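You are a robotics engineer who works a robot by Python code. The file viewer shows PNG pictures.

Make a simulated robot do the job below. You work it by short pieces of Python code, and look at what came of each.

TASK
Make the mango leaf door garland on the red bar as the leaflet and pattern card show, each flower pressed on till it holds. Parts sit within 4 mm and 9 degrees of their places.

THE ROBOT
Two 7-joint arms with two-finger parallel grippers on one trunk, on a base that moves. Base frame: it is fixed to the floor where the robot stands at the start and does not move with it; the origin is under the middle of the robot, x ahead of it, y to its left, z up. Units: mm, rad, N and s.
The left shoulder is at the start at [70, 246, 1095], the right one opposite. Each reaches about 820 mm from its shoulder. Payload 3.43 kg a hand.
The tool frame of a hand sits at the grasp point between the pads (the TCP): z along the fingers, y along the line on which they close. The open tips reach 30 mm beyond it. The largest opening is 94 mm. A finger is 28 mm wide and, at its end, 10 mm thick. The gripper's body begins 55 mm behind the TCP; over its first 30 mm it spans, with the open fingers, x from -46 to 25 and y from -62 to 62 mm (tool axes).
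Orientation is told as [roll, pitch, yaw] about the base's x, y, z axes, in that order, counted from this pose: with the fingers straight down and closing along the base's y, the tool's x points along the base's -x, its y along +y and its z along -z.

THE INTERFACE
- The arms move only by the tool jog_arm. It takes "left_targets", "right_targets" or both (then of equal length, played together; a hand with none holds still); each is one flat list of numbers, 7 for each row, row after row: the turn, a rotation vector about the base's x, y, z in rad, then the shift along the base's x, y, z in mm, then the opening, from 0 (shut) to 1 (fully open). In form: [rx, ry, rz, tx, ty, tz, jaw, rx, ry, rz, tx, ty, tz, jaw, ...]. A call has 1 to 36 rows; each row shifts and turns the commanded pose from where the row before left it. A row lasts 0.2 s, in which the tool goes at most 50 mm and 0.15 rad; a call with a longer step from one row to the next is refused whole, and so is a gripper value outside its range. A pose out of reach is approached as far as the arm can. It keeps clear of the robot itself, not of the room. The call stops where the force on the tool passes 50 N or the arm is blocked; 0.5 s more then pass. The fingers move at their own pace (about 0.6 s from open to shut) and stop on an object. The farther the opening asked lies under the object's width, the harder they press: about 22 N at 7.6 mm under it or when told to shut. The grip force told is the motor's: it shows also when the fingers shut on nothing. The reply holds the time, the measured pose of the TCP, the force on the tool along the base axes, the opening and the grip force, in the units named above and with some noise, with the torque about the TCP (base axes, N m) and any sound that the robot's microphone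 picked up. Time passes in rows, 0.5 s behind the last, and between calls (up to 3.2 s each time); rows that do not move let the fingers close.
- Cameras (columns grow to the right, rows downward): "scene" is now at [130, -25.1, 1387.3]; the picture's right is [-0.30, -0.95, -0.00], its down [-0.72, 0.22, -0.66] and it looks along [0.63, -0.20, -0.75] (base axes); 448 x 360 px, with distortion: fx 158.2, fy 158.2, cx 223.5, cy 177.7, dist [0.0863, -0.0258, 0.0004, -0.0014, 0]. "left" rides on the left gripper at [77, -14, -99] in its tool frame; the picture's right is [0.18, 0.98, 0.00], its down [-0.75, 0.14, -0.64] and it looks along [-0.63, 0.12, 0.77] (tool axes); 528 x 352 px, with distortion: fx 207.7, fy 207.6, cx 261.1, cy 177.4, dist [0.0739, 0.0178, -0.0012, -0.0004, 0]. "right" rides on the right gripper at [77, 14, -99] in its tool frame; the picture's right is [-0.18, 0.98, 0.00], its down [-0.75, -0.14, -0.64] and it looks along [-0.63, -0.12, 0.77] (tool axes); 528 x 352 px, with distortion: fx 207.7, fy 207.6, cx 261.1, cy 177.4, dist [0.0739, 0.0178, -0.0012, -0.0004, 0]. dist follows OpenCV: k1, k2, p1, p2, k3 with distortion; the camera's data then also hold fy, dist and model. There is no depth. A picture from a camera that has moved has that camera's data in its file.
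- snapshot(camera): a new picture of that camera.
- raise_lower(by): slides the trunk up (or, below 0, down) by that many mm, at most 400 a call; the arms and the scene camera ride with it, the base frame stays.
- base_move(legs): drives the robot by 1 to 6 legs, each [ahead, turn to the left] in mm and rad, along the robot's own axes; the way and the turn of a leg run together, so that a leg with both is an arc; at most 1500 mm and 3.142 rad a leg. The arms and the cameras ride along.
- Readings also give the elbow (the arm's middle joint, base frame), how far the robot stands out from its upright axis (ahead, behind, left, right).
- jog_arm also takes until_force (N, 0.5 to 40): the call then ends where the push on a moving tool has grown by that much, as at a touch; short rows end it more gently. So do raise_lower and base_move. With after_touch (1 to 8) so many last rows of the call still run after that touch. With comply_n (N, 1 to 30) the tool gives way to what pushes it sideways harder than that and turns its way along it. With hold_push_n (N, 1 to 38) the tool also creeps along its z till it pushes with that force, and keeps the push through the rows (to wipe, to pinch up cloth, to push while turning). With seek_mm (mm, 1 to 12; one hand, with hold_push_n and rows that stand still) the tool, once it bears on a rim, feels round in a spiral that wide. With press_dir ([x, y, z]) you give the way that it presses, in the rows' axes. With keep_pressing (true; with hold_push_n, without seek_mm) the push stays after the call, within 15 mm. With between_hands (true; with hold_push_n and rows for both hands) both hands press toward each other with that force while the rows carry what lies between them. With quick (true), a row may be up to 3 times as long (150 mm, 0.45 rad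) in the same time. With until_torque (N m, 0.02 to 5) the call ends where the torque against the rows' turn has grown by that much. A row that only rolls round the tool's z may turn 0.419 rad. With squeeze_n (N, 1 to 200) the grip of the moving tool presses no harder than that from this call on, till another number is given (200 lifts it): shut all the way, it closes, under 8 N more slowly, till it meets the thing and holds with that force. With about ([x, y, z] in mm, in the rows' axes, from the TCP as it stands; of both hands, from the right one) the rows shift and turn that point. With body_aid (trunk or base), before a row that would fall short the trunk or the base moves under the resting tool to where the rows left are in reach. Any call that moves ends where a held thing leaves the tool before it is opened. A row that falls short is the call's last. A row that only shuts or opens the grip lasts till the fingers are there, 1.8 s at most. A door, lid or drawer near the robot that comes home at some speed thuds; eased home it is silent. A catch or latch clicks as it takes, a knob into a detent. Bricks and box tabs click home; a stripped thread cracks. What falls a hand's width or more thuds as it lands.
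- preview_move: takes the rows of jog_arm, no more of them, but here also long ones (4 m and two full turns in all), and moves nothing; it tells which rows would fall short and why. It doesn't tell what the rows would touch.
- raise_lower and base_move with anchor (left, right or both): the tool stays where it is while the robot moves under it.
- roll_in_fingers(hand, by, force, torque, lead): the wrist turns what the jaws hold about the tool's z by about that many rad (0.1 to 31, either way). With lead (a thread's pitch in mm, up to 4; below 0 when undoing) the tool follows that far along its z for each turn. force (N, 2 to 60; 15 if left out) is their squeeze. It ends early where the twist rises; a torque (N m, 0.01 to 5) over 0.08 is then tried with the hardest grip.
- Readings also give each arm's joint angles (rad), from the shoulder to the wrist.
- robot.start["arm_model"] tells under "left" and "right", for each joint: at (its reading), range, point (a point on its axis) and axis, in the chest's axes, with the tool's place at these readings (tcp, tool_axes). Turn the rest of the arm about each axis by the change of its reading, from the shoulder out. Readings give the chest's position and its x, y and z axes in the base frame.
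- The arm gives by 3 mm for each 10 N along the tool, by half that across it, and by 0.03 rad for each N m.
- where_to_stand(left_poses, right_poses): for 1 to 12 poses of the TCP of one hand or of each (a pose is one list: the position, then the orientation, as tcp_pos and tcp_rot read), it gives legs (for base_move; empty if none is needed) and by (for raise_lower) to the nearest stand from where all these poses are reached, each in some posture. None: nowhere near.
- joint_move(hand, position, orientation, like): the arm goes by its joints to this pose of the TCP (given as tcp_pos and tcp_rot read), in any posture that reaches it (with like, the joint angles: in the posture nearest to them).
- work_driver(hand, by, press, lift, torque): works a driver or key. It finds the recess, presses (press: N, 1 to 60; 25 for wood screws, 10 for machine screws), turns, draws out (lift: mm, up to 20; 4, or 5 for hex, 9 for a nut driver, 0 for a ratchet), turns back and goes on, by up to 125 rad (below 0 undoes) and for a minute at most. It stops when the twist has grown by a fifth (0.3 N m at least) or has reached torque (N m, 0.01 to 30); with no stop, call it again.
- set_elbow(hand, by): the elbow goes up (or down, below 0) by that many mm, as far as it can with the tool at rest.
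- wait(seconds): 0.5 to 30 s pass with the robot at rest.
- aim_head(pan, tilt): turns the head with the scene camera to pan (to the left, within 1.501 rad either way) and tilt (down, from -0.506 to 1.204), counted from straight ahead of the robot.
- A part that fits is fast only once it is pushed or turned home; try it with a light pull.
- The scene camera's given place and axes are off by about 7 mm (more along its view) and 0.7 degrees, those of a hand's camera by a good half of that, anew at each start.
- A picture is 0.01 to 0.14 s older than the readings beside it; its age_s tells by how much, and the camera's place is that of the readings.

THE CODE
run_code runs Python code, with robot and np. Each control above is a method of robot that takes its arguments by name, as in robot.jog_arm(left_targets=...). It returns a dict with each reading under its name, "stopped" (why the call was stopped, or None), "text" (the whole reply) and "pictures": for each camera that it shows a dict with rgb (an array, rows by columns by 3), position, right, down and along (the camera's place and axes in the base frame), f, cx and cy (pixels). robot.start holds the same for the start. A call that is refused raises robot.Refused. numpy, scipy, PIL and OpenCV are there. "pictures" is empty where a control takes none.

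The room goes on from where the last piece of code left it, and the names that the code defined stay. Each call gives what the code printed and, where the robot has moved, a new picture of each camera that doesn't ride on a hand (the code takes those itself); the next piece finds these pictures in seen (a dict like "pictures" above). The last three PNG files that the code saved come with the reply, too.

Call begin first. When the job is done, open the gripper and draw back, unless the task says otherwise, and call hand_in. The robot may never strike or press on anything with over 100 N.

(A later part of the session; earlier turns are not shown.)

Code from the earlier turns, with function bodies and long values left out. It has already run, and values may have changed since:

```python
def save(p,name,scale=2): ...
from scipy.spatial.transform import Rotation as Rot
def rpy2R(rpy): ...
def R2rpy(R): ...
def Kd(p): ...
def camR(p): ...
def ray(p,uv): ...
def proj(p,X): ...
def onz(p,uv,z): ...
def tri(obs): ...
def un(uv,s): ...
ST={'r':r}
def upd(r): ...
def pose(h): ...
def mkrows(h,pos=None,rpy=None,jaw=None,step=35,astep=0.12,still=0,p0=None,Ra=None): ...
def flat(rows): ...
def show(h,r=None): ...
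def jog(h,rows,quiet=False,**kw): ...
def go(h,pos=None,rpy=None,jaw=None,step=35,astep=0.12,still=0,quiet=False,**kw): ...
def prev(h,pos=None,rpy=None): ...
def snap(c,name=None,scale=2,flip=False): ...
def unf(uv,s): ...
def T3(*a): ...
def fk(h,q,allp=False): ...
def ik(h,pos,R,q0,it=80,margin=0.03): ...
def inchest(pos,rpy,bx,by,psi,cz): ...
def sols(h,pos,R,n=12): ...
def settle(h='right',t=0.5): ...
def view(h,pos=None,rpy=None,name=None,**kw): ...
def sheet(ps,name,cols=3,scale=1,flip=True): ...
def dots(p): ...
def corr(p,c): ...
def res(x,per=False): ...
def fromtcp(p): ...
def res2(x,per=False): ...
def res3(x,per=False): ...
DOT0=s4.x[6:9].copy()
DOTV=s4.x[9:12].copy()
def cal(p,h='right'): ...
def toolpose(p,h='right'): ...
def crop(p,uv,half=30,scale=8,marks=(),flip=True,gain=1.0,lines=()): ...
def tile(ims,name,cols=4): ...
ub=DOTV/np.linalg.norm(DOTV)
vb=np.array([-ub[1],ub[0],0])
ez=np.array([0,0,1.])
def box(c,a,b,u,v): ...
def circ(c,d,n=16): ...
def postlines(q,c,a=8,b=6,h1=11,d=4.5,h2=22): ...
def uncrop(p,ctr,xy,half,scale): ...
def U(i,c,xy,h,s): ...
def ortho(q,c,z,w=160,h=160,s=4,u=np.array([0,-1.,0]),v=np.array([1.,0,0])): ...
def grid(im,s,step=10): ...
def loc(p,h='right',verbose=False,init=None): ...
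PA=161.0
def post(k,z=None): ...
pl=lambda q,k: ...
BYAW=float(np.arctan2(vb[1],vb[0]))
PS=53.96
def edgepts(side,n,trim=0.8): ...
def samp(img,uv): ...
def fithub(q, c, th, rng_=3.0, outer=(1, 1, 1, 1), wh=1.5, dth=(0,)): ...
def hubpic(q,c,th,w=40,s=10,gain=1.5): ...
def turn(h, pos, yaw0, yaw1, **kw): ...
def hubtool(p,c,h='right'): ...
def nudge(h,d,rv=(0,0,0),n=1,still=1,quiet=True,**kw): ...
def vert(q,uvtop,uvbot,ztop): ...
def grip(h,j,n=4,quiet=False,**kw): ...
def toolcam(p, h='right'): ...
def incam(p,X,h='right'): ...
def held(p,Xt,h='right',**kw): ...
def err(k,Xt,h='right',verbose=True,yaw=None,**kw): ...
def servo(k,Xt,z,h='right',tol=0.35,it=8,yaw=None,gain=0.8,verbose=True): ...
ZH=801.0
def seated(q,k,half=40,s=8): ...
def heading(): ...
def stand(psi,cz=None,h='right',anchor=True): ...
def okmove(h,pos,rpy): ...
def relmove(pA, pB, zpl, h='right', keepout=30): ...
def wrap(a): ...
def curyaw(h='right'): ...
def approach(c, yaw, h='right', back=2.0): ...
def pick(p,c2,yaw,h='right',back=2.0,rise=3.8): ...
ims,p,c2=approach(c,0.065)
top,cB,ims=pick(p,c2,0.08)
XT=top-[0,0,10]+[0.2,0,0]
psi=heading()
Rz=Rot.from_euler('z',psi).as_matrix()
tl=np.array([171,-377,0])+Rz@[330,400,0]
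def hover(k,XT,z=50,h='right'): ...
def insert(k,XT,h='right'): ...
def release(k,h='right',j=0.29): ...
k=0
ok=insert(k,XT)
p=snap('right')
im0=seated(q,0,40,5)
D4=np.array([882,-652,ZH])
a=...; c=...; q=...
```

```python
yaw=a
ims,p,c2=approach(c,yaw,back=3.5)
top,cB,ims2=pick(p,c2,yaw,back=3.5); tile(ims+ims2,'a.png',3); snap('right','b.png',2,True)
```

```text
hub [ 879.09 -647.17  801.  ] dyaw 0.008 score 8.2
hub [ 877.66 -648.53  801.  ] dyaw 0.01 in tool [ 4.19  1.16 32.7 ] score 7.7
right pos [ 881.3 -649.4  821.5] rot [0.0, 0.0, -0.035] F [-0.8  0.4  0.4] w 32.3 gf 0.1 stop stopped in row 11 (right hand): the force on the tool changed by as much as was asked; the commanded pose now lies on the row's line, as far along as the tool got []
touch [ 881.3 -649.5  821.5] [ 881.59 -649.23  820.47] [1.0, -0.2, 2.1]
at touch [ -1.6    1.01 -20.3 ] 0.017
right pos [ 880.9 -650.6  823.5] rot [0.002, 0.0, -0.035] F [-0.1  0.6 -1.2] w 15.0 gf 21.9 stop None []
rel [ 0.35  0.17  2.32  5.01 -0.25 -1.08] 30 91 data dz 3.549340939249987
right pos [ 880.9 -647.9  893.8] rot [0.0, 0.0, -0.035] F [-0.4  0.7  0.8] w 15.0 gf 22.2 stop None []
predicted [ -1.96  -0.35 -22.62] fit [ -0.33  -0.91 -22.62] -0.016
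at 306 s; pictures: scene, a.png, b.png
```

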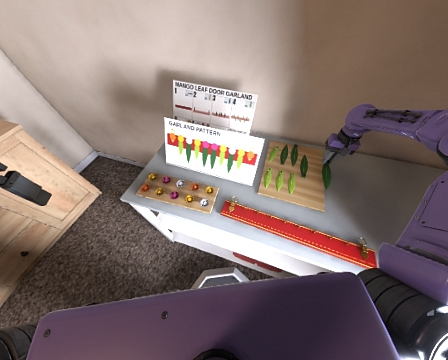

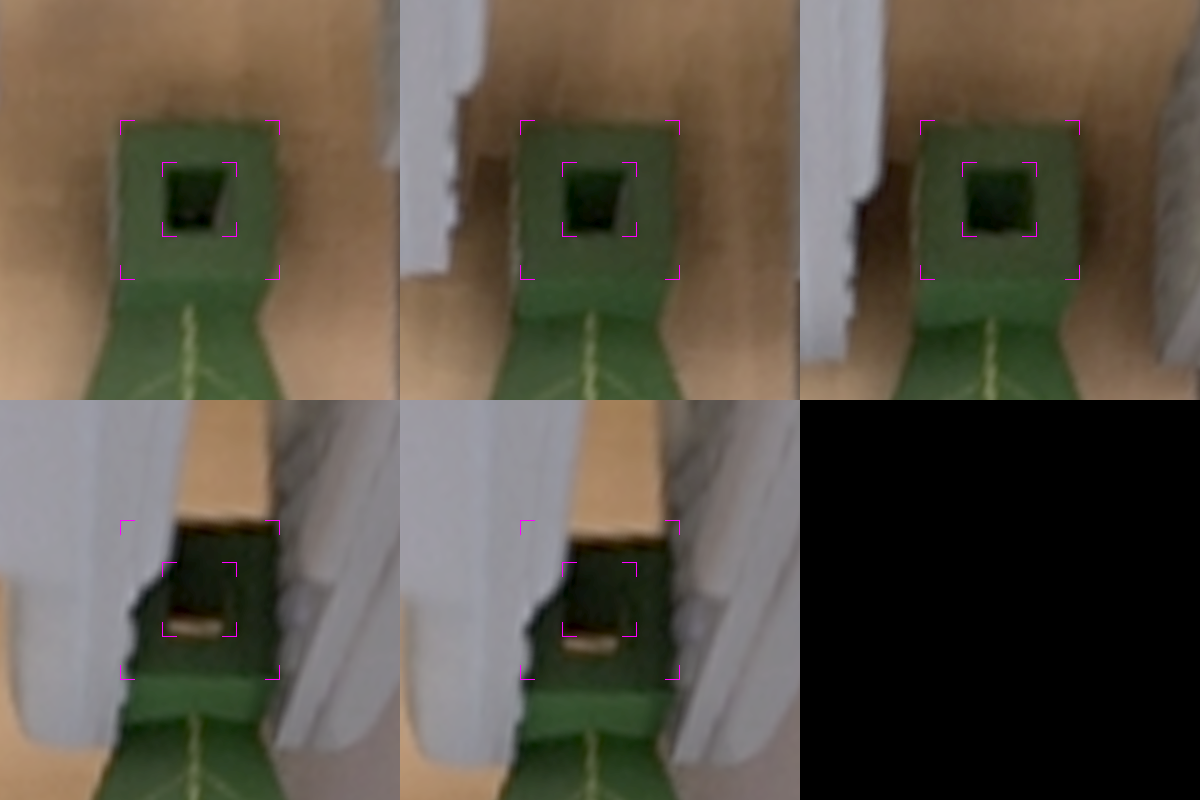

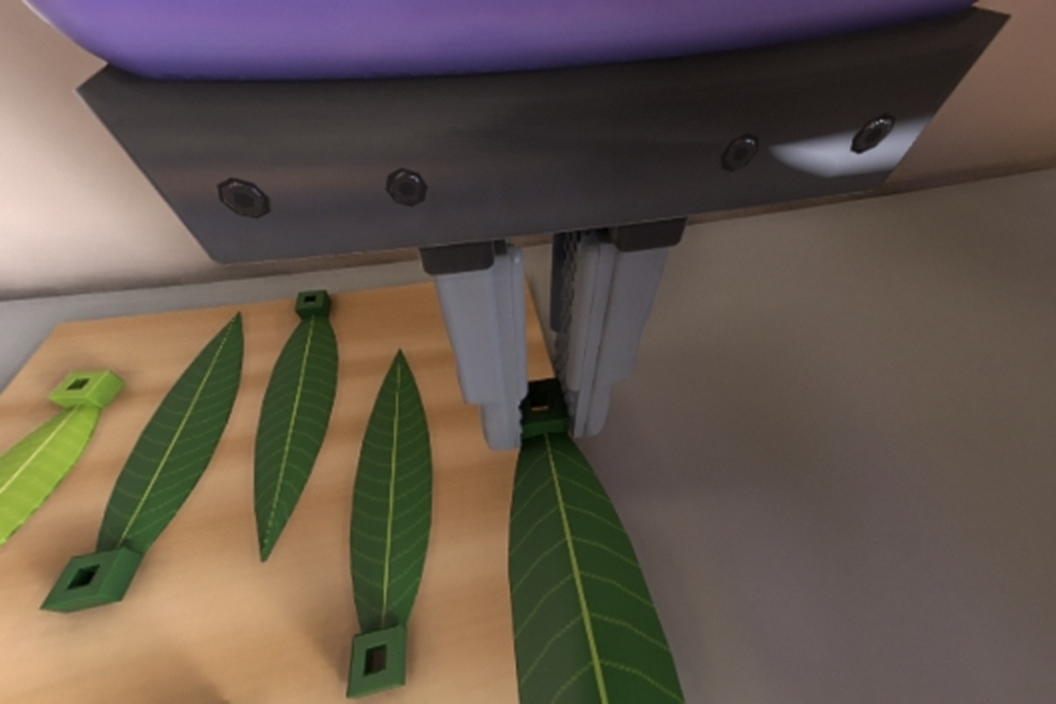

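```python
XT=np.array([-1.8,0.0,-32.9])
go('right',[740,-620,920],[0,0,BYAW],quiet=True)
stand(0.05)
k=7; hover(k,XT)
ok=insert(k,XT); print(ok)
p=snap('right','b.png',2,True); q=loc(p); tile([hubpic(toolcam(p),XT+[0,0,10],0,s=15),crop(q,proj(q,post(k)+ez*20),30,10,lines=pl(q,k),gain=1.5)],'a.png',2)
```

```text
base None [167.6, -379.1, 0.055] [171.2, -377.0, 1136.2]
right pos [ 740.3 -618.   918.9] rot [0.002, 0.001, -0.055] F [ 0.5 -0.9  0.9] w 15.1 gf 22.2 stop None []
[2.293, 0.443, 0.349, 1.557, -0.417, -1.086, 0.791] [478.0, -719.6, 1293.4]
right pos [ 566.4 -670.5  877.4] rot [-0.007, 0.008, -0.06] F [ 0.7 -0.3  1. ] w 14.9 gf 21.8 stop None []
[2.672, 0.548, -0.051, 2.251, -0.82, -0.66, 0.88] [403.1, -762.1, 1342.7]
few dots 0
Traceback (most recent call last):
  File "code49", line 6, in <module>
    ok=insert(k,XT); print(ok)
  File "code46", line 12, in insert
    d,a,q=servo(k,XT,24,h,tol=0.55,gain=0.6)
          ~~~~~^^^^^^^^^^^^^^^^^^^^^^^^^^^^^
  File "code36", line 15, in servo
    d,a,q=err(k,Xt,h,verbose=verbose,yaw=yaw)
          ~~~^^^^^^^^^^^^^^^^^^^^^^^^^^^^^^^^
  File "code36", line 10, in err
    p=snap(h); X,e,q=held(p,Xt,h,**kw); d=X-post(k); a=e-[0,0,BYAW if yaw is None else yaw]; a[2]=(a[2]+np.pi)%(2*np.pi)-np.pi
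                                          ~^~~~~~~~
TypeError: unsupported operand type(s) for -: 'NoneType' and 'float'
at 314 s; pictures: scene
```

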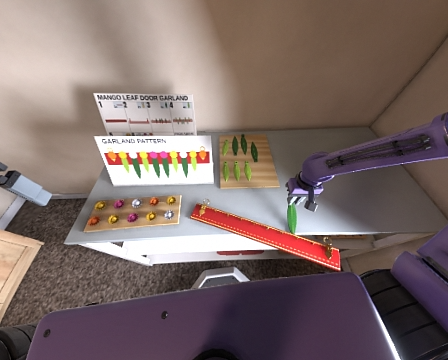

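```python
S=snap('scene','a.png',3); p=snap('right','b.png',2,True)
print(ST['r']['text'])
```

```text
time: 314.0
left_tcp_pos: [478.2, 38.8, 1127.5]
left_tcp_rot: [-0.001, -0.001, 0.054]
left_force: [0.2, 0.6, -0.8]
left_mean force: [-0.19, 0.25, 0.15]
left_moment: [0.01, -0.01, 0.02]
left_grip_width: 93.9
left_grip_force: 0.1
left_joint angles: [1.621, 1.642, 2.114, 2.147, 0.079, -2.866, 1.892]
left_elbow: [217.3, 164.1, 1153.3]
right_tcp_pos: [566.4, -670.5, 877.4]
right_tcp_rot: [-0.007, 0.008, -0.06]
right_force: [0.7, -0.3, 1.0]
right_mean force: [1.3, -0.23, 0.84]
right_moment: [0.04, 0.03, -0.01]
right_grip_width: 14.9
right_grip_force: 21.8
right_joint angles: [2.672, 0.548, -0.051, 2.251, -0.82, -0.66, 0.88]
right_elbow: [403.1, -762.1, 1342.7]
right joints allow a turn about the tool's z of: [3.665, -4.363]
trunk travel left (down, up): [-717.0, 123.0]
robot x, y, heading: [167.6, -379.1, 0.057]
stands out: [440.0, 272.0, 603.0, 471.0]
chest position: [170.6, -377.2, 1135.8]
chest axes: [[0.9985, 0.055, 0.0005], [-0.055, 0.9985, 0.0], [-0.0005, 0.0, 1.0]]
head pan, tilt: [-0.101, 0.948]
at 314 s; pictures: a.png, b.png
```

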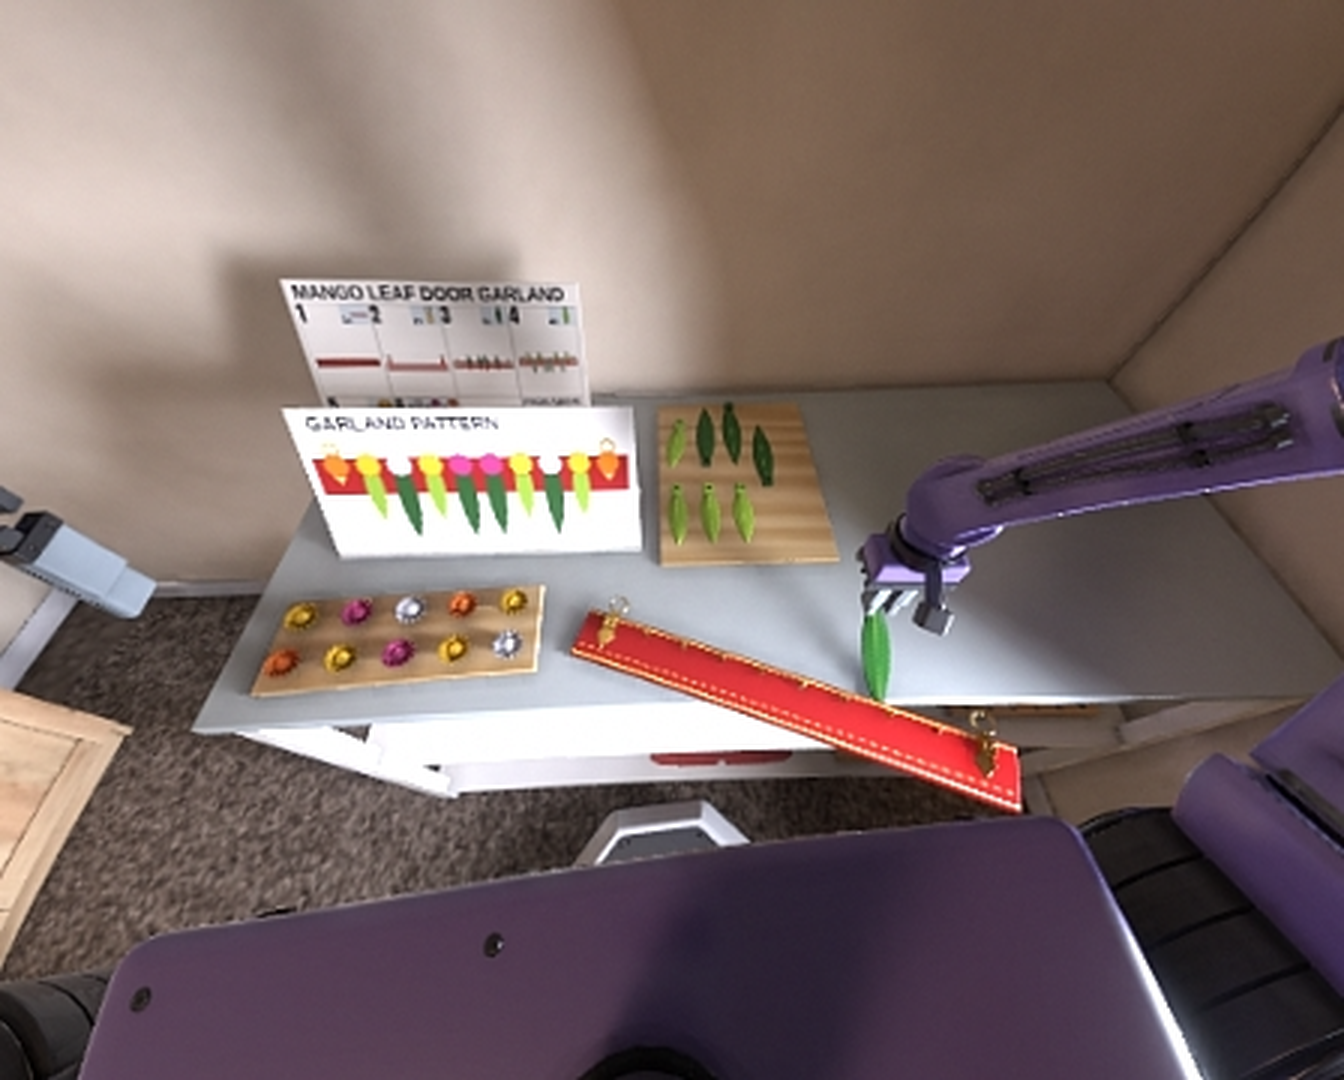

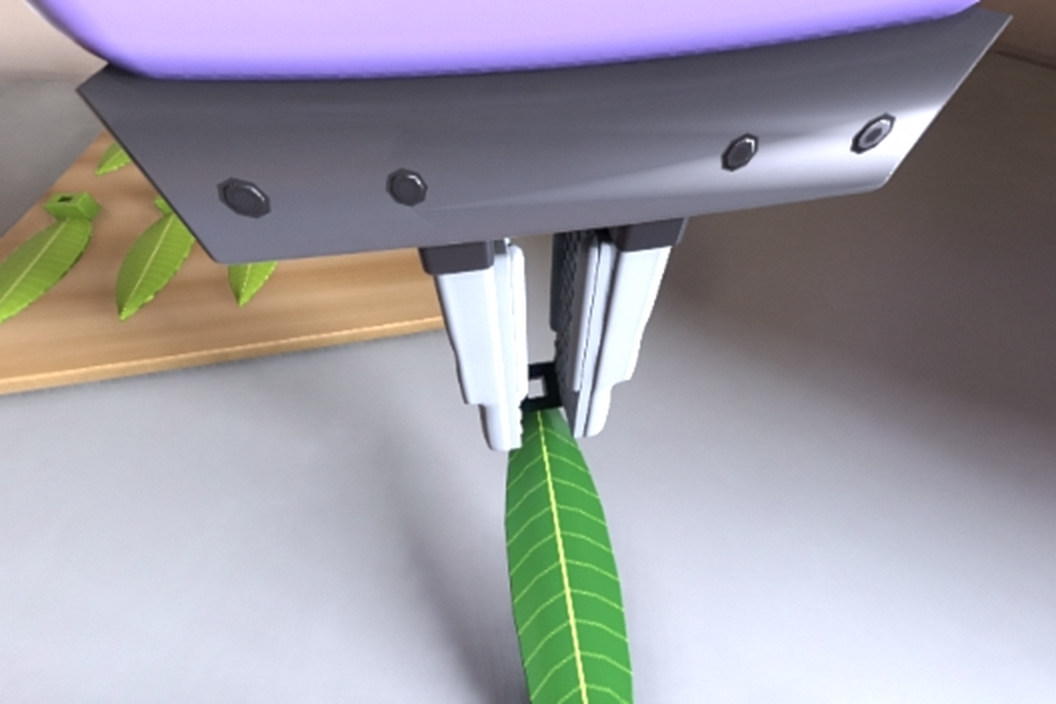

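```python
# calibrate the scene camera's offset roughly against known points, then locate the bar
for nm,uv,z in [('bar near-left',(570,652),794),('bar near-right',(1021,808),794),('bar far-right',(1021,747),794),('bar far-left',(590,612),794),('hub0',(612,620),804),('hub9',(988,741),804),
   ('table edge',(192,728),782),('table edge',(560,707),782),('table edge',(1100,698),782),('table edge',(1320,692),782),('tray corner(674,-665)',(839,561),790),('leaf tip',(881,701),790),('l4 hub(821,-531)',(740,487),800)]:
    print(nm,onz(S,un(uv,3),z))
tile([crop(S,un((880,710),3),50,10,flip=False)],'a.png',1)
```

```text
bar near-left [ 556.09 -250.62  794.  ]
bar near-right [ 356.53 -769.35  794.  ]
bar far-right [ 417.72 -799.92  794.  ]
bar far-left [ 614.92 -274.25  794.  ]
hub0 [ 595.86 -307.48  804.  ]
hub9 [ 422.97 -758.6   804.  ]
table edge [492.93 198.27 782.  ]
table edge [ 487.57 -241.8   782.  ]
table edge [ 474.88 -933.38  782.  ]
table edge [  473.14 -1210.31   782.  ]
tray corner(674,-665) [ 687.54 -657.16  790.  ]
leaf tip [ 475.33 -655.27  790.  ]
l4 hub(821,-531) [ 838.77 -521.37  800.  ]
at 314 s; pictures: a.png
```

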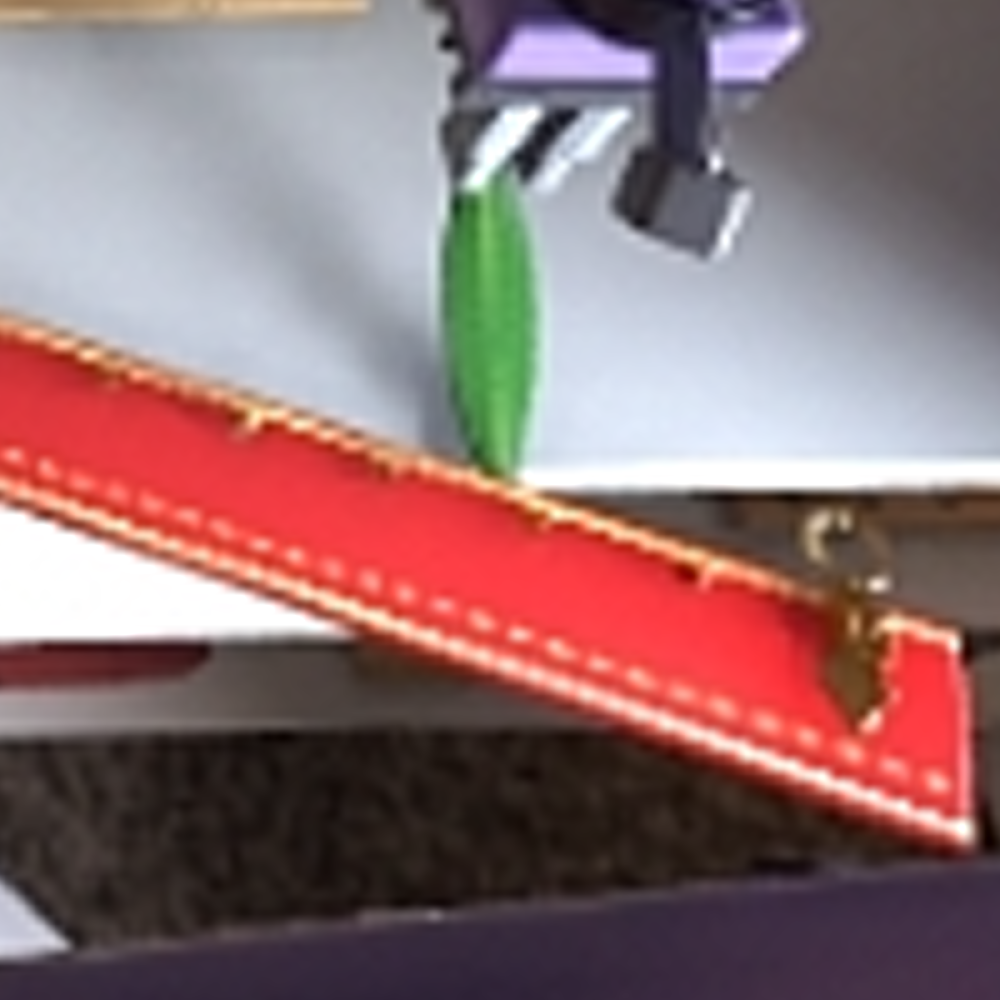

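```python
rows=[[0,0,0,3.0,0,1.4,0]]+[[0,0,0,3.6,0,1.8,0]]*14+[[0]*7]*2
r=jog('right',rows); S=snap('scene','a.png',3); p=snap('right','b.png',2,True)
for nm,uv,z in [('bar near-left',(570,652),794)]: pass
```

```text
right pos [ 618.6 -671.   900.3] rot [-0.004, 0.005, -0.063] F [-1.2 -0.1 -0.3] w 14.9 gf 22.0 stop None []
at 317 s; pictures: scene, a.png, b.png
```

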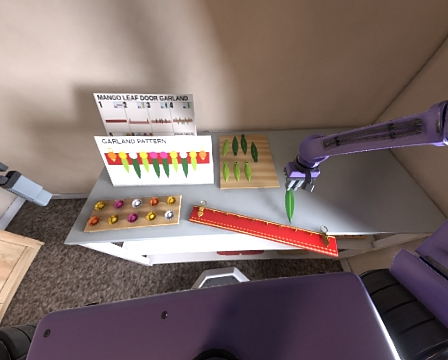

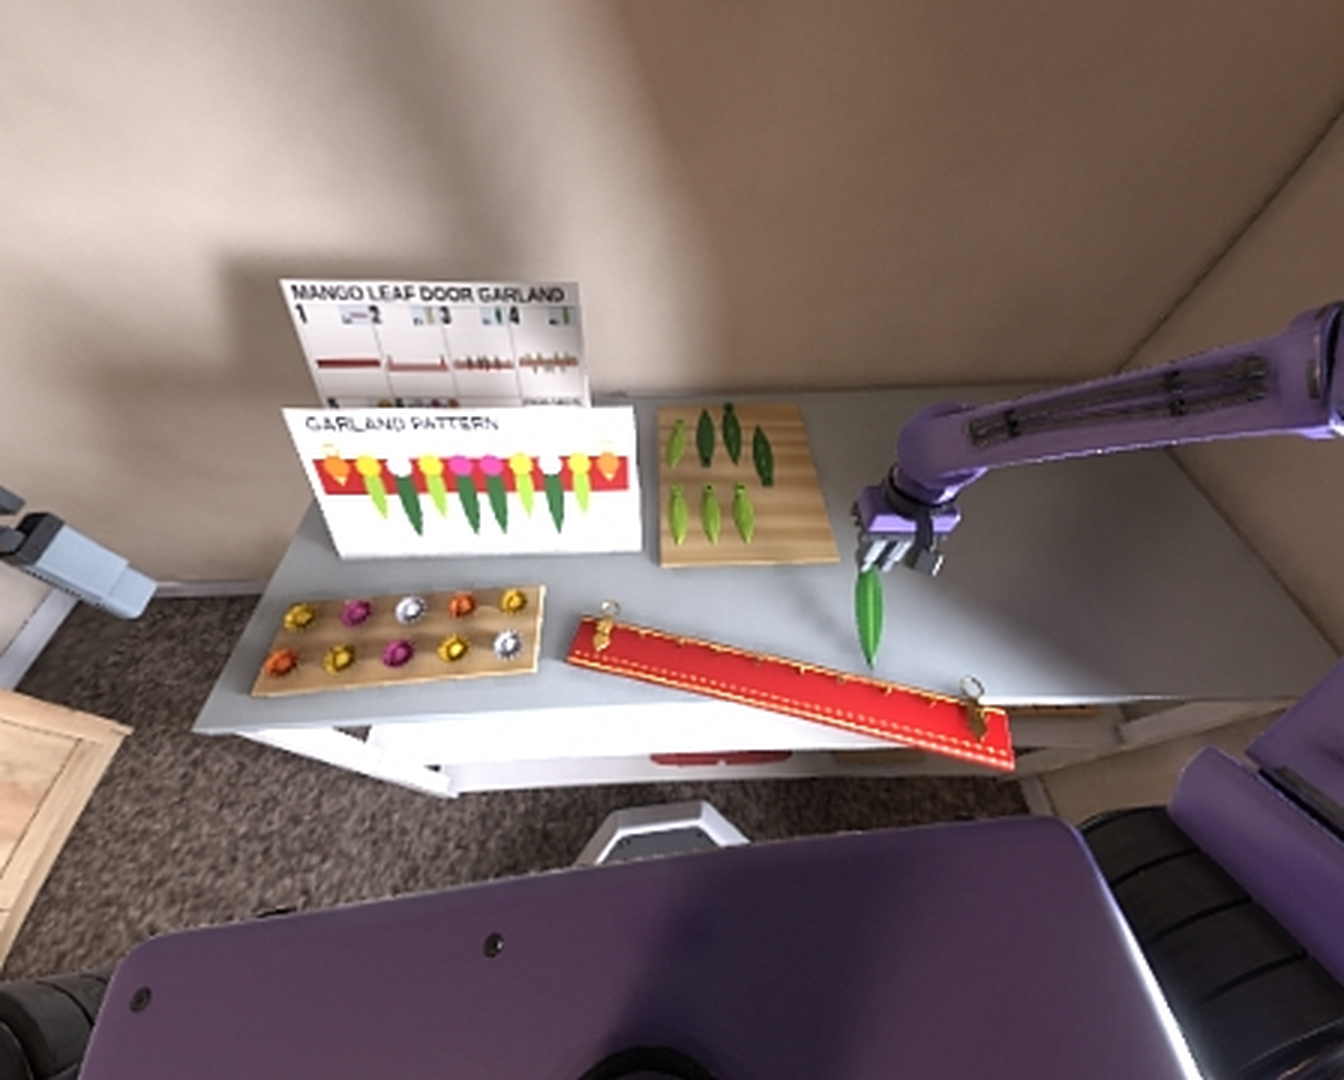

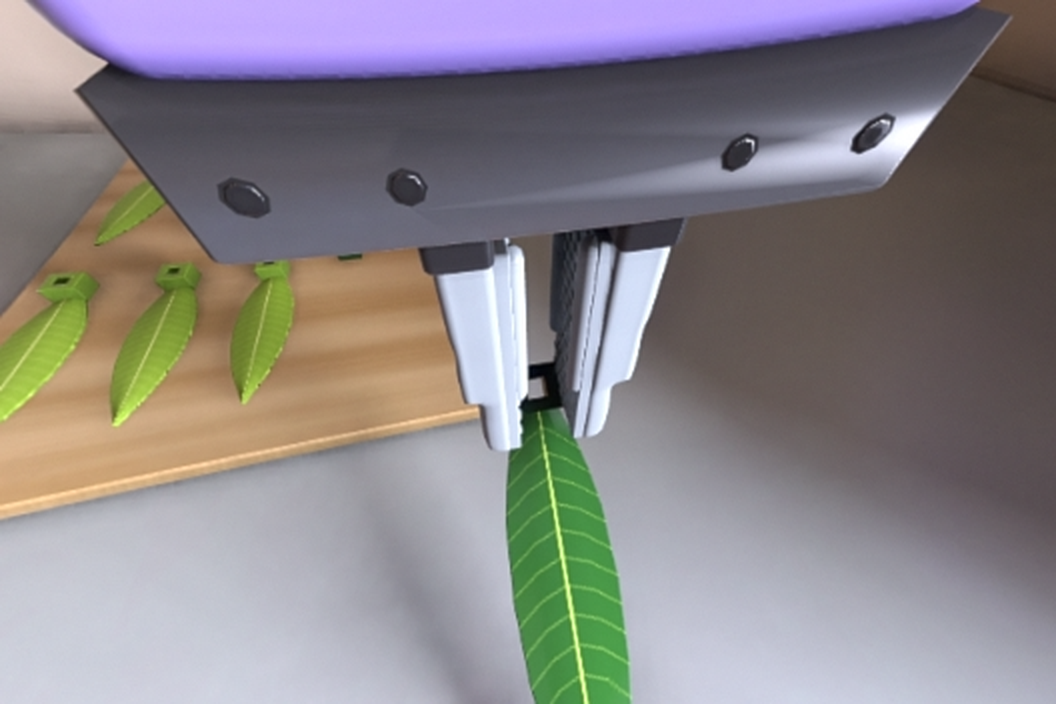

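```python
go('right',[700,-680,950],[0,0,BYAW],step=15)
seq=[]
for i in range(4):
    seq.append(snap('right')); upd(robot.wait(seconds=3))
print(ST['r']['text'].split('right_tcp_pos')[1][:250])
def leafwidth(p,row):
    im=p['rgb'].astype(int); g=(im[row,:,1]>im[row,:,0]+12)&(im[row,:,1]>im[row,:,2]+12); g[:170]=False; g[300:]=False; xs=np.nonzero(g)[0]; return (xs.min(),xs.max()) if len(xs) else None
for p in seq: print(leafwidth(p,5),leafwidth(p,50))
sheet(seq,'a.png',2,1.4)
```

```text
right pos [ 700.6 -678.1  949.3] rot [-0.004, 0.0, -0.063] F [0.  0.2 0. ] w 14.9 gf 22.2 stop None []
: [700.4, -678.0, 949.3]
right_tcp_rot: [-0.004, -0.001, -0.063]
right_force: [1.3, 0.6, 0.0]
right_mean force: [0.01, -0.02, 0.03]
right_moment: [0.0, 0.0, 0.02]
right_grip_width: 14.9
right_grip_force: 21.4
right_joint angles: [2.522, 0.576, 0.197,
(np.int64(212), np.int64(261)) (np.int64(216), np.int64(271))
(np.int64(212), np.int64(261)) (np.int64(216), np.int64(271))
(np.int64(212), np.int64(261)) (np.int64(216), np.int64(271))
(np.int64(212), np.int64(261)) (np.int64(216), np.int64(271))
at 331 s; pictures: scene, a.png
```

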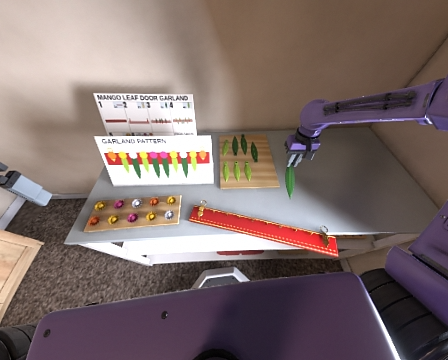

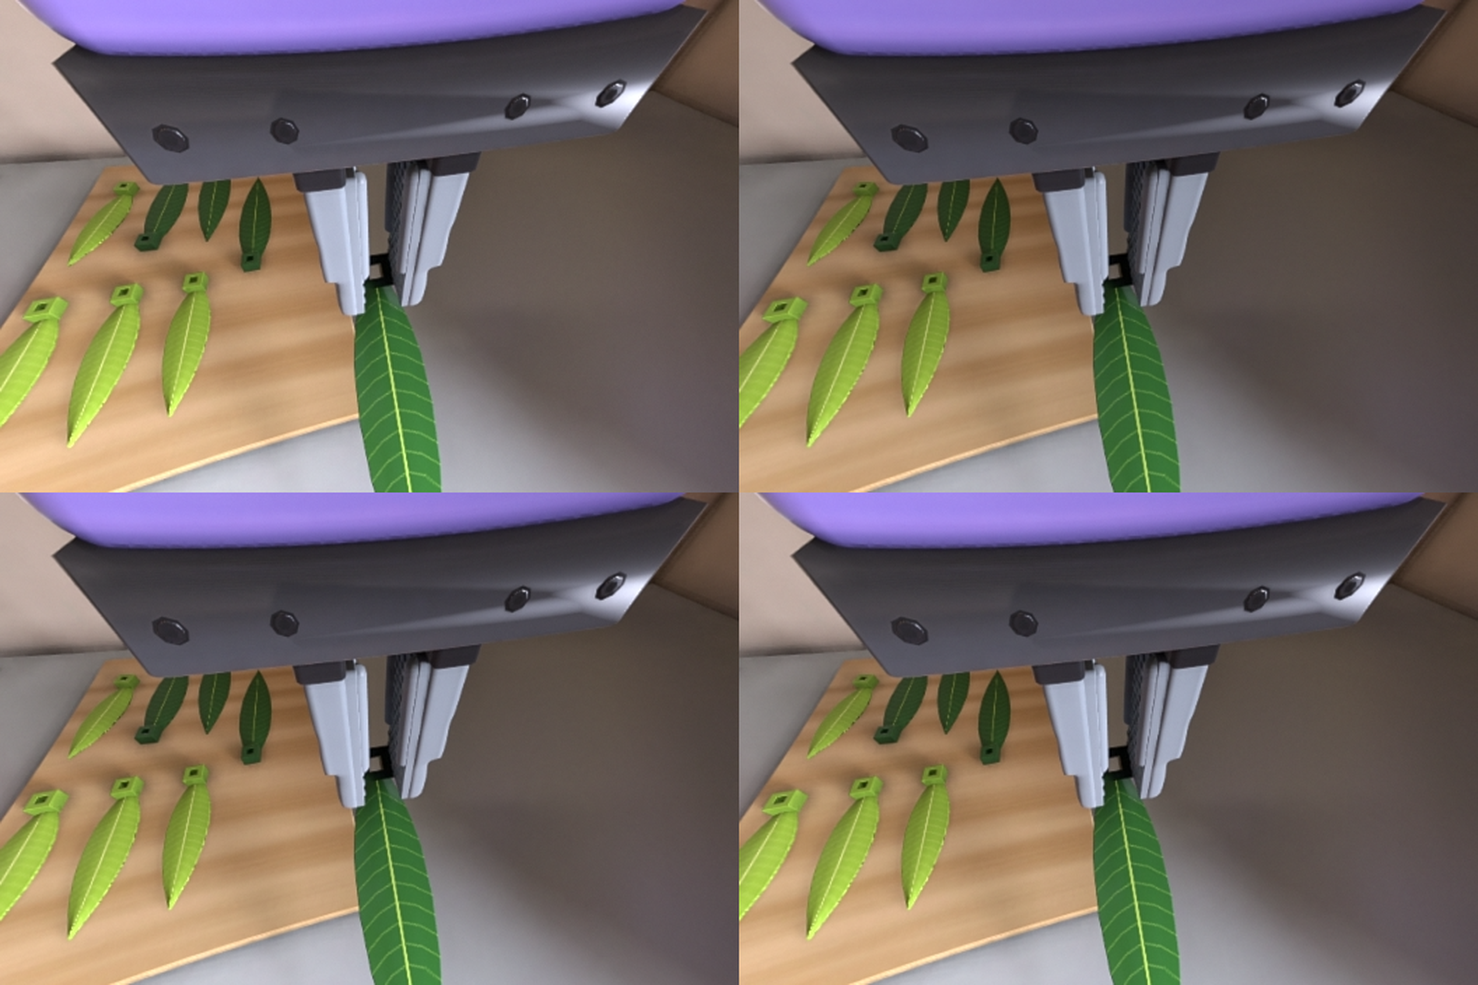

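```python
go('right',[817,-640,950],[0,0,0],step=15)
print(okmove('right',[840,-640,822],[0,0,0]))
go('right',[817,-640,905],[0,0,0],step=10,still=1)
seq=[snap('right')]
Lf=140.; p0=pose('right')[0].copy(); zs=np.linspace(905,850,14); rows=[]; prevp=np.array([817,-640,905.])
def path(z): 
    hh=min(76,max(0,z-23-795)); return np.array([840-(Lf-np.sqrt(Lf**2-hh**2)),-640,z])
for z in zs[1:]:
    nx=path(z); rows.append([0,0,0]+list(nx-prevp)+[0]); prevp=nx
jog('right',rows+[[0]*7]*2); seq.append(snap('right'))
rows=[]
for z in np.linspace(850,826,10)[1:]:
    nx=path(z); rows.append([0,0,0]+list(nx-prevp)+[0]); prevp=nx
jog('right',rows+[[0]*7]*2,until_force=6); seq.append(snap('right'))
sheet(seq,'a.png',2,1.4)
```

```text
right pos [ 816.9 -640.7  950.2] rot [0.0, -0.002, 0.003] F [-0.2  0.4 -0.1] w 14.9 gf 22.4 stop None []
True
right pos [ 816.7 -642.5  906.6] rot [0.0, -0.002, 0.003] F [-0.2  1.   0.4] w 14.9 gf 22.1 stop None []
right pos [ 836.6 -641.7  851.4] rot [0.0, 0.01, 0.003] F [ 0.  -0.1  1.3] w 14.9 gf 22.2 stop None []
right pos [ 839.7 -640.   827.8] rot [0.0, 0.01, 0.003] F [ 0.4 -1.5  0.5] w 14.9 gf 22.3 stop None []
at 341 s; pictures: scene, a.png
```

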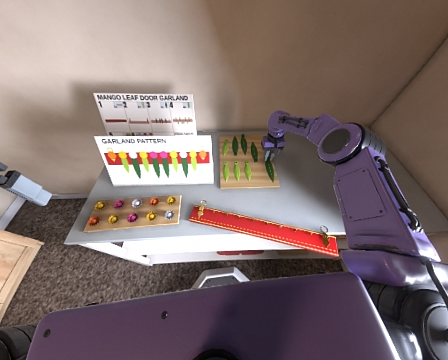

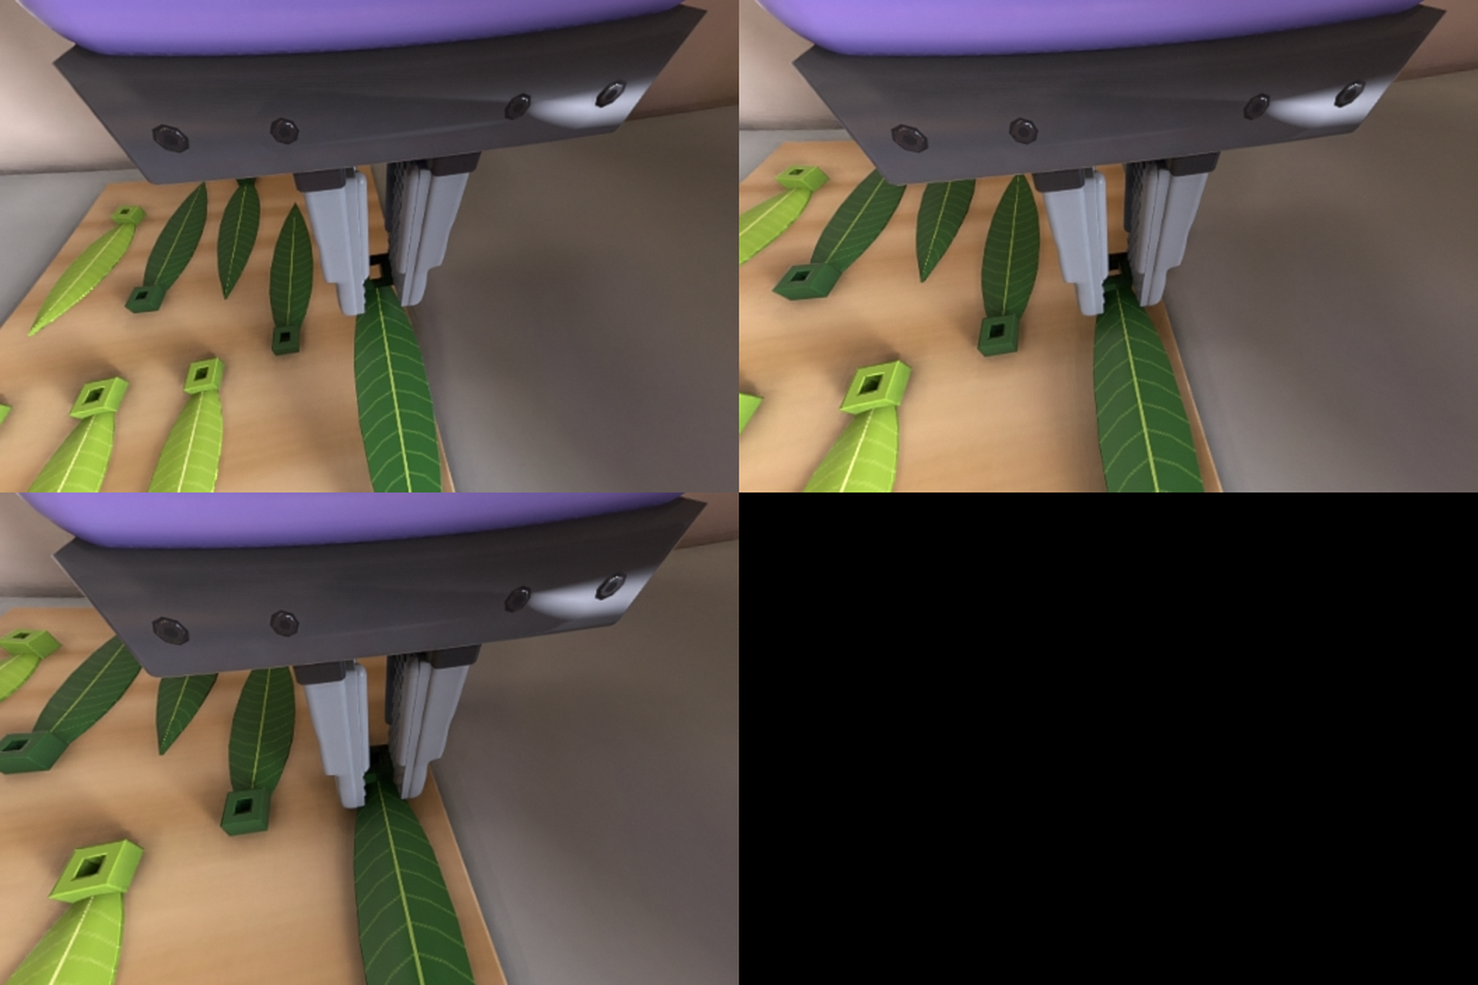

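```python
r=nudge('right',[0,0,-7],n=10,still=0,until_force=3.5,quiet=False); settle(); pa=snap('right')
grip('right',0.22,2,quiet=True); grip('right',0.34,3); pb=snap('right')
nudge('right',[0,0,50],n=4); pc=snap('right')
go('right',[640,-560,1000],[0,0,0],jaw=1.0)
pd=view('right',[520,-480,960],[0,0,-0.2])
sheet([pa,pb,pc,pd],'a.png',2,1.5)
```

```text
right pos [ 838.  -639.3  823.5] rot [0.0, 0.001, 0.001] F [0.3 0.2 0.7] w 14.9 gf 22.2 stop stopped in row 9 (right hand): the force on the tool changed by as much as was asked; the commanded pose now lies on the row's line, as far along as the tool got []
right pos [ 839.5 -639.9  823.9] rot [0.0, 0.001, 0.001] F [-0.1  0.3 -0.6] w 32.3 gf 0.0 stop None []
right pos [ 642.4 -561.1  999.8] rot [-0.001, -0.001, 0.001] F [-0.3  0.2  0.2] w 93.8 gf 0.1 stop None []
at 351 s; pictures: scene, a.png
```

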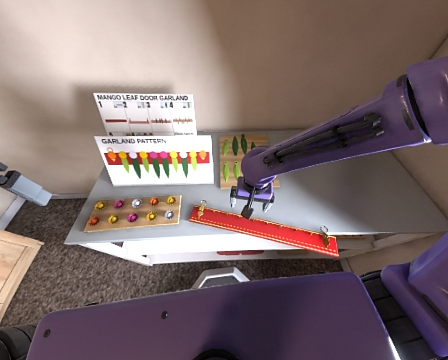

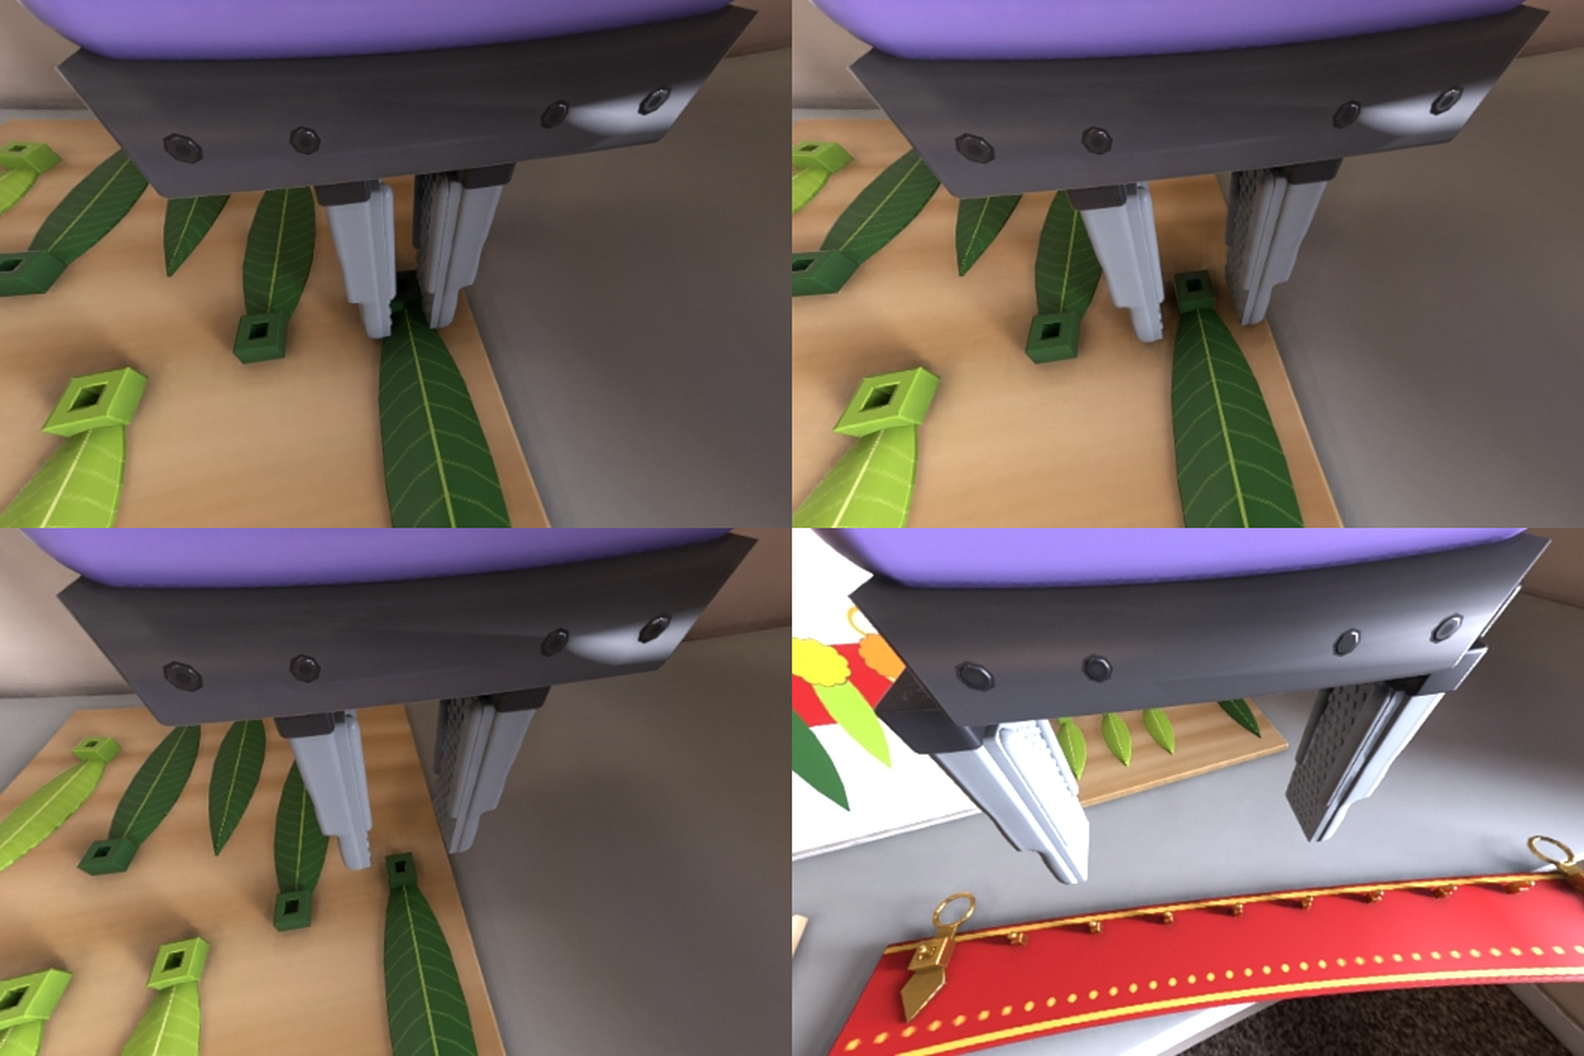

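```python
DOT0_orig=DOT0.copy(); BYAW_orig=BYAW; DSP=float(np.linalg.norm(DOTV))
def setbar(d0,yaw):
    global DOT0,DOTV,ub,vb,BYAW
    BYAW=float(yaw); vb=np.array([np.cos(yaw),np.sin(yaw),0]); ub=np.array([vb[1],-vb[0],0]); DOT0=np.array([d0[0],d0[1],794.]); DOTV=ub*DSP
def fitbar(p,first=-2,h='right'):
    X=onz(cal(p,h),dots(p),794.); m=np.median(X,0); u_=np.linalg.svd(X-m)[2][0]; u_=u_*-np.sign(u_[1])
    s_=(X-m)@u_; ok=np.linalg.norm(X-m-np.outer(s_,u_),axis=1)<4; s_=s_[ok]; X=X[ok]
    k=np.round((s_-s_.min())/np.median(np.diff(np.sort(s_))))+first
    A=np.linalg.lstsq(np.c_[np.ones(len(k)),k],X,rcond=None)[0]; print('n',len(k),'spacing',np.linalg.norm(A[1]))
    yaw=np.arctan2(A[1][0],-A[1][1]); km=k.mean(); ub_=A[1]/np.linalg.norm(A[1])
    return A[0]+A[1]*km-ub_*DSP*km,yaw
d0,yw=fitbar(pd); print(d0,yw); setbar(d0,yw)
q=loc(pd,verbose=True)
def barmid(): return DOT0+ub*(PA+1.5*PS)+vb*BM
BM=16.0
im=ortho(q,barmid(),794,600,140,2.6,ub,vb); tile([grid(im,2.6,10)],'a.png',1)
print(barmid(),post(0),post(9))
```

```text
n 34 spacing 13.36559602171748
[ 535.77 -294.29  794.  ] -0.274107160702851
loc [ 0.17  1.63  0.91 -4.56  0.73 -0.75] 34 34 0.1
[ 485.68 -531.53  794.  ] [ 574.32 -304.22  794.  ] [ 442.86 -771.72  794.  ]
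at 351 s; pictures: a.png
```

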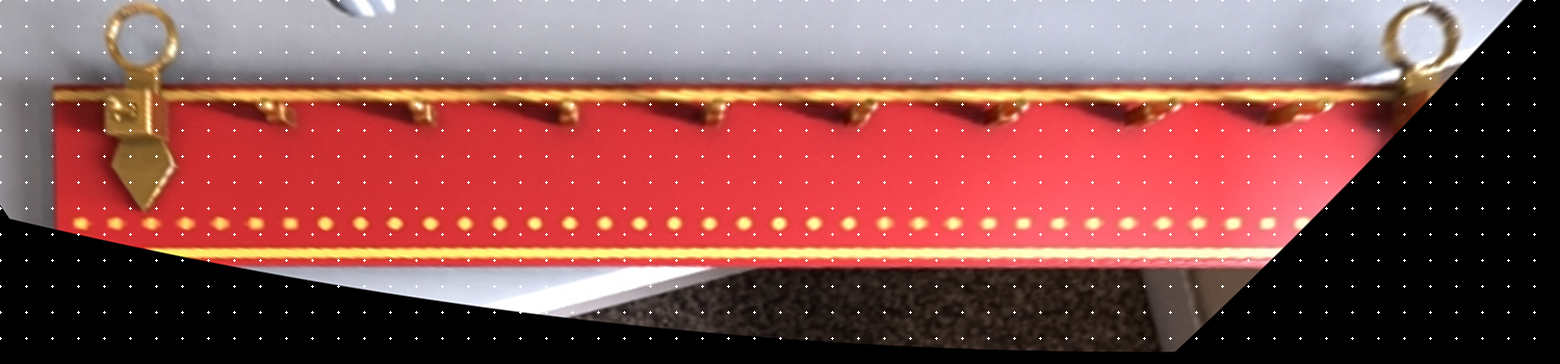

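```python
BM=18.5; M0=barmid(); gy=BYAW+np.pi/2
print(okmove('right',[M0[0],M0[1],900],[0,0,gy]))
go('right',[M0[0],M0[1],900],[0,0,gy],jaw=1.0)
print(okmove('right',[M0[0],M0[1],815],[0,0,gy]))
go('right',[M0[0],M0[1],850],[0,0,gy],step=15,still=2); print(ST['r']['right_joint angles'])
p=snap('right','b.png',2,True); X,e,q=held(p,np.array([0,0,-30.])); print((X-M0)@ub,(X-M0)@vb,X[2],e[2]-gy)
```

```text
True
right pos [ 488.4 -533.6  898. ] rot [0.007, 0.003, 1.298] F [-1.  -0.7 -0.4] w 93.8 gf 0.1 stop None []
True
right pos [ 489.6 -533.1  852.7] rot [-0.004, 0.0, 1.299] F [-0.5 -1.7 -0.2] w 93.8 gf 0.0 stop None []
[2.477, 0.312, 0.356, 2.466, -1.253, -0.541, 0.372]
0.43943471662517486 0.8866408289447498 823.7661304827418 0.0012958587853888481
at 355 s; pictures: scene, b.png
```

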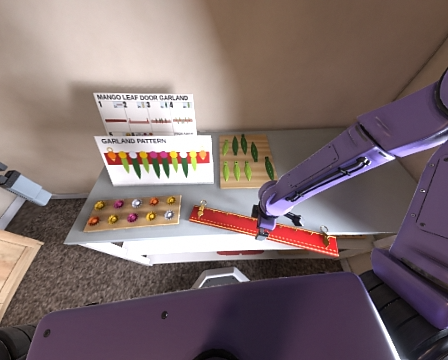

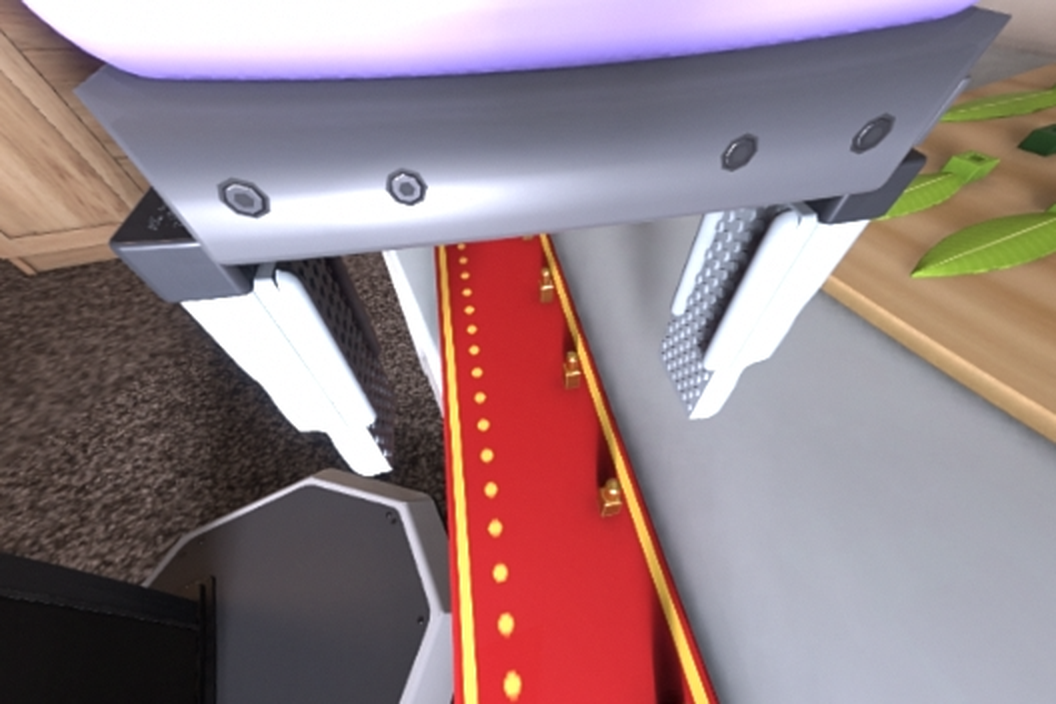

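```python
nudge('right',vb*1.0+[0,0,-33],n=6,still=1)
r=nudge('right',[0,0,-12],n=14,still=0,until_force=3.5,quiet=False)
nudge('right',[0,0,3],still=1,quiet=False)
for j in (0.9,0.82,0.76): grip('right',j,2,quiet=True)
grip('right',0.6,4)
vo=np.array([np.cos(BYAW_orig),np.sin(BYAW_orig),0]); uo=np.array([vo[1],-vo[0],0])
M1=DOT0_orig+uo*(PA+1.5*PS)+vo*BM; print(M0,M1)
p=snap('right'); X,e,q=held(p,np.array([0,0,-30.])); print((X-M0)@ub,(X-M0)@vb,X[2],e[2]-gy)
d=M1-M0; d[2]=0
if 64<ST['r']['right_grip_width']<73:
    nudge('right',d*0.3+[0,0,1.0],n=6,still=0,quiet=False,until_force=15)
    nudge('right',d*0.7,[0,0,BYAW_orig-BYAW],n=16,still=2,quiet=False,until_force=15)
S=snap('scene','a.png',3); p=snap('right','b.png',2,True)
```

```text
right pos [ 490.  -532.9  809. ] rot [-0.003, 0.0, 1.298] F [ 0.6 -0.2 -1.1] w 93.8 gf 0.3 stop stopped in row 13 (right hand): the force on the tool changed by as much as was asked; the commanded pose now lies on the row's line, as far along as the tool got []
right pos [ 489.1 -531.3  812.4] rot [-0.003, 0.0, 1.298] F [0.4 1.  0.1] w 93.8 gf 0.1 stop None []
right pos [ 488.5 -531.7  812.7] rot [-0.006, 0.002, 1.297] F [ 1.  -1.   1.2] w 69.9 gf 22.2 stop None []
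[ 488.09 -532.2   794.  ] [ 550.34 -535.26  794.  ]
-1.0261945179838317 0.0028612923553819444 784.4822154124043 0.0032475473743054373
right pos [ 505.7 -534.1  812.9] rot [-0.003, 0.0, 1.277] F [-3.1 -0.3 -1.4] w 69.9 gf 21.8 stop None []
right pos [ 548.5 -533.6  814.7] rot [-0.001, -0.006, 1.443] F [-6.5  5.2  0.5] w 82.3 gf 21.3 stop None []
at 370 s; pictures: scene, a.png, b.png
```

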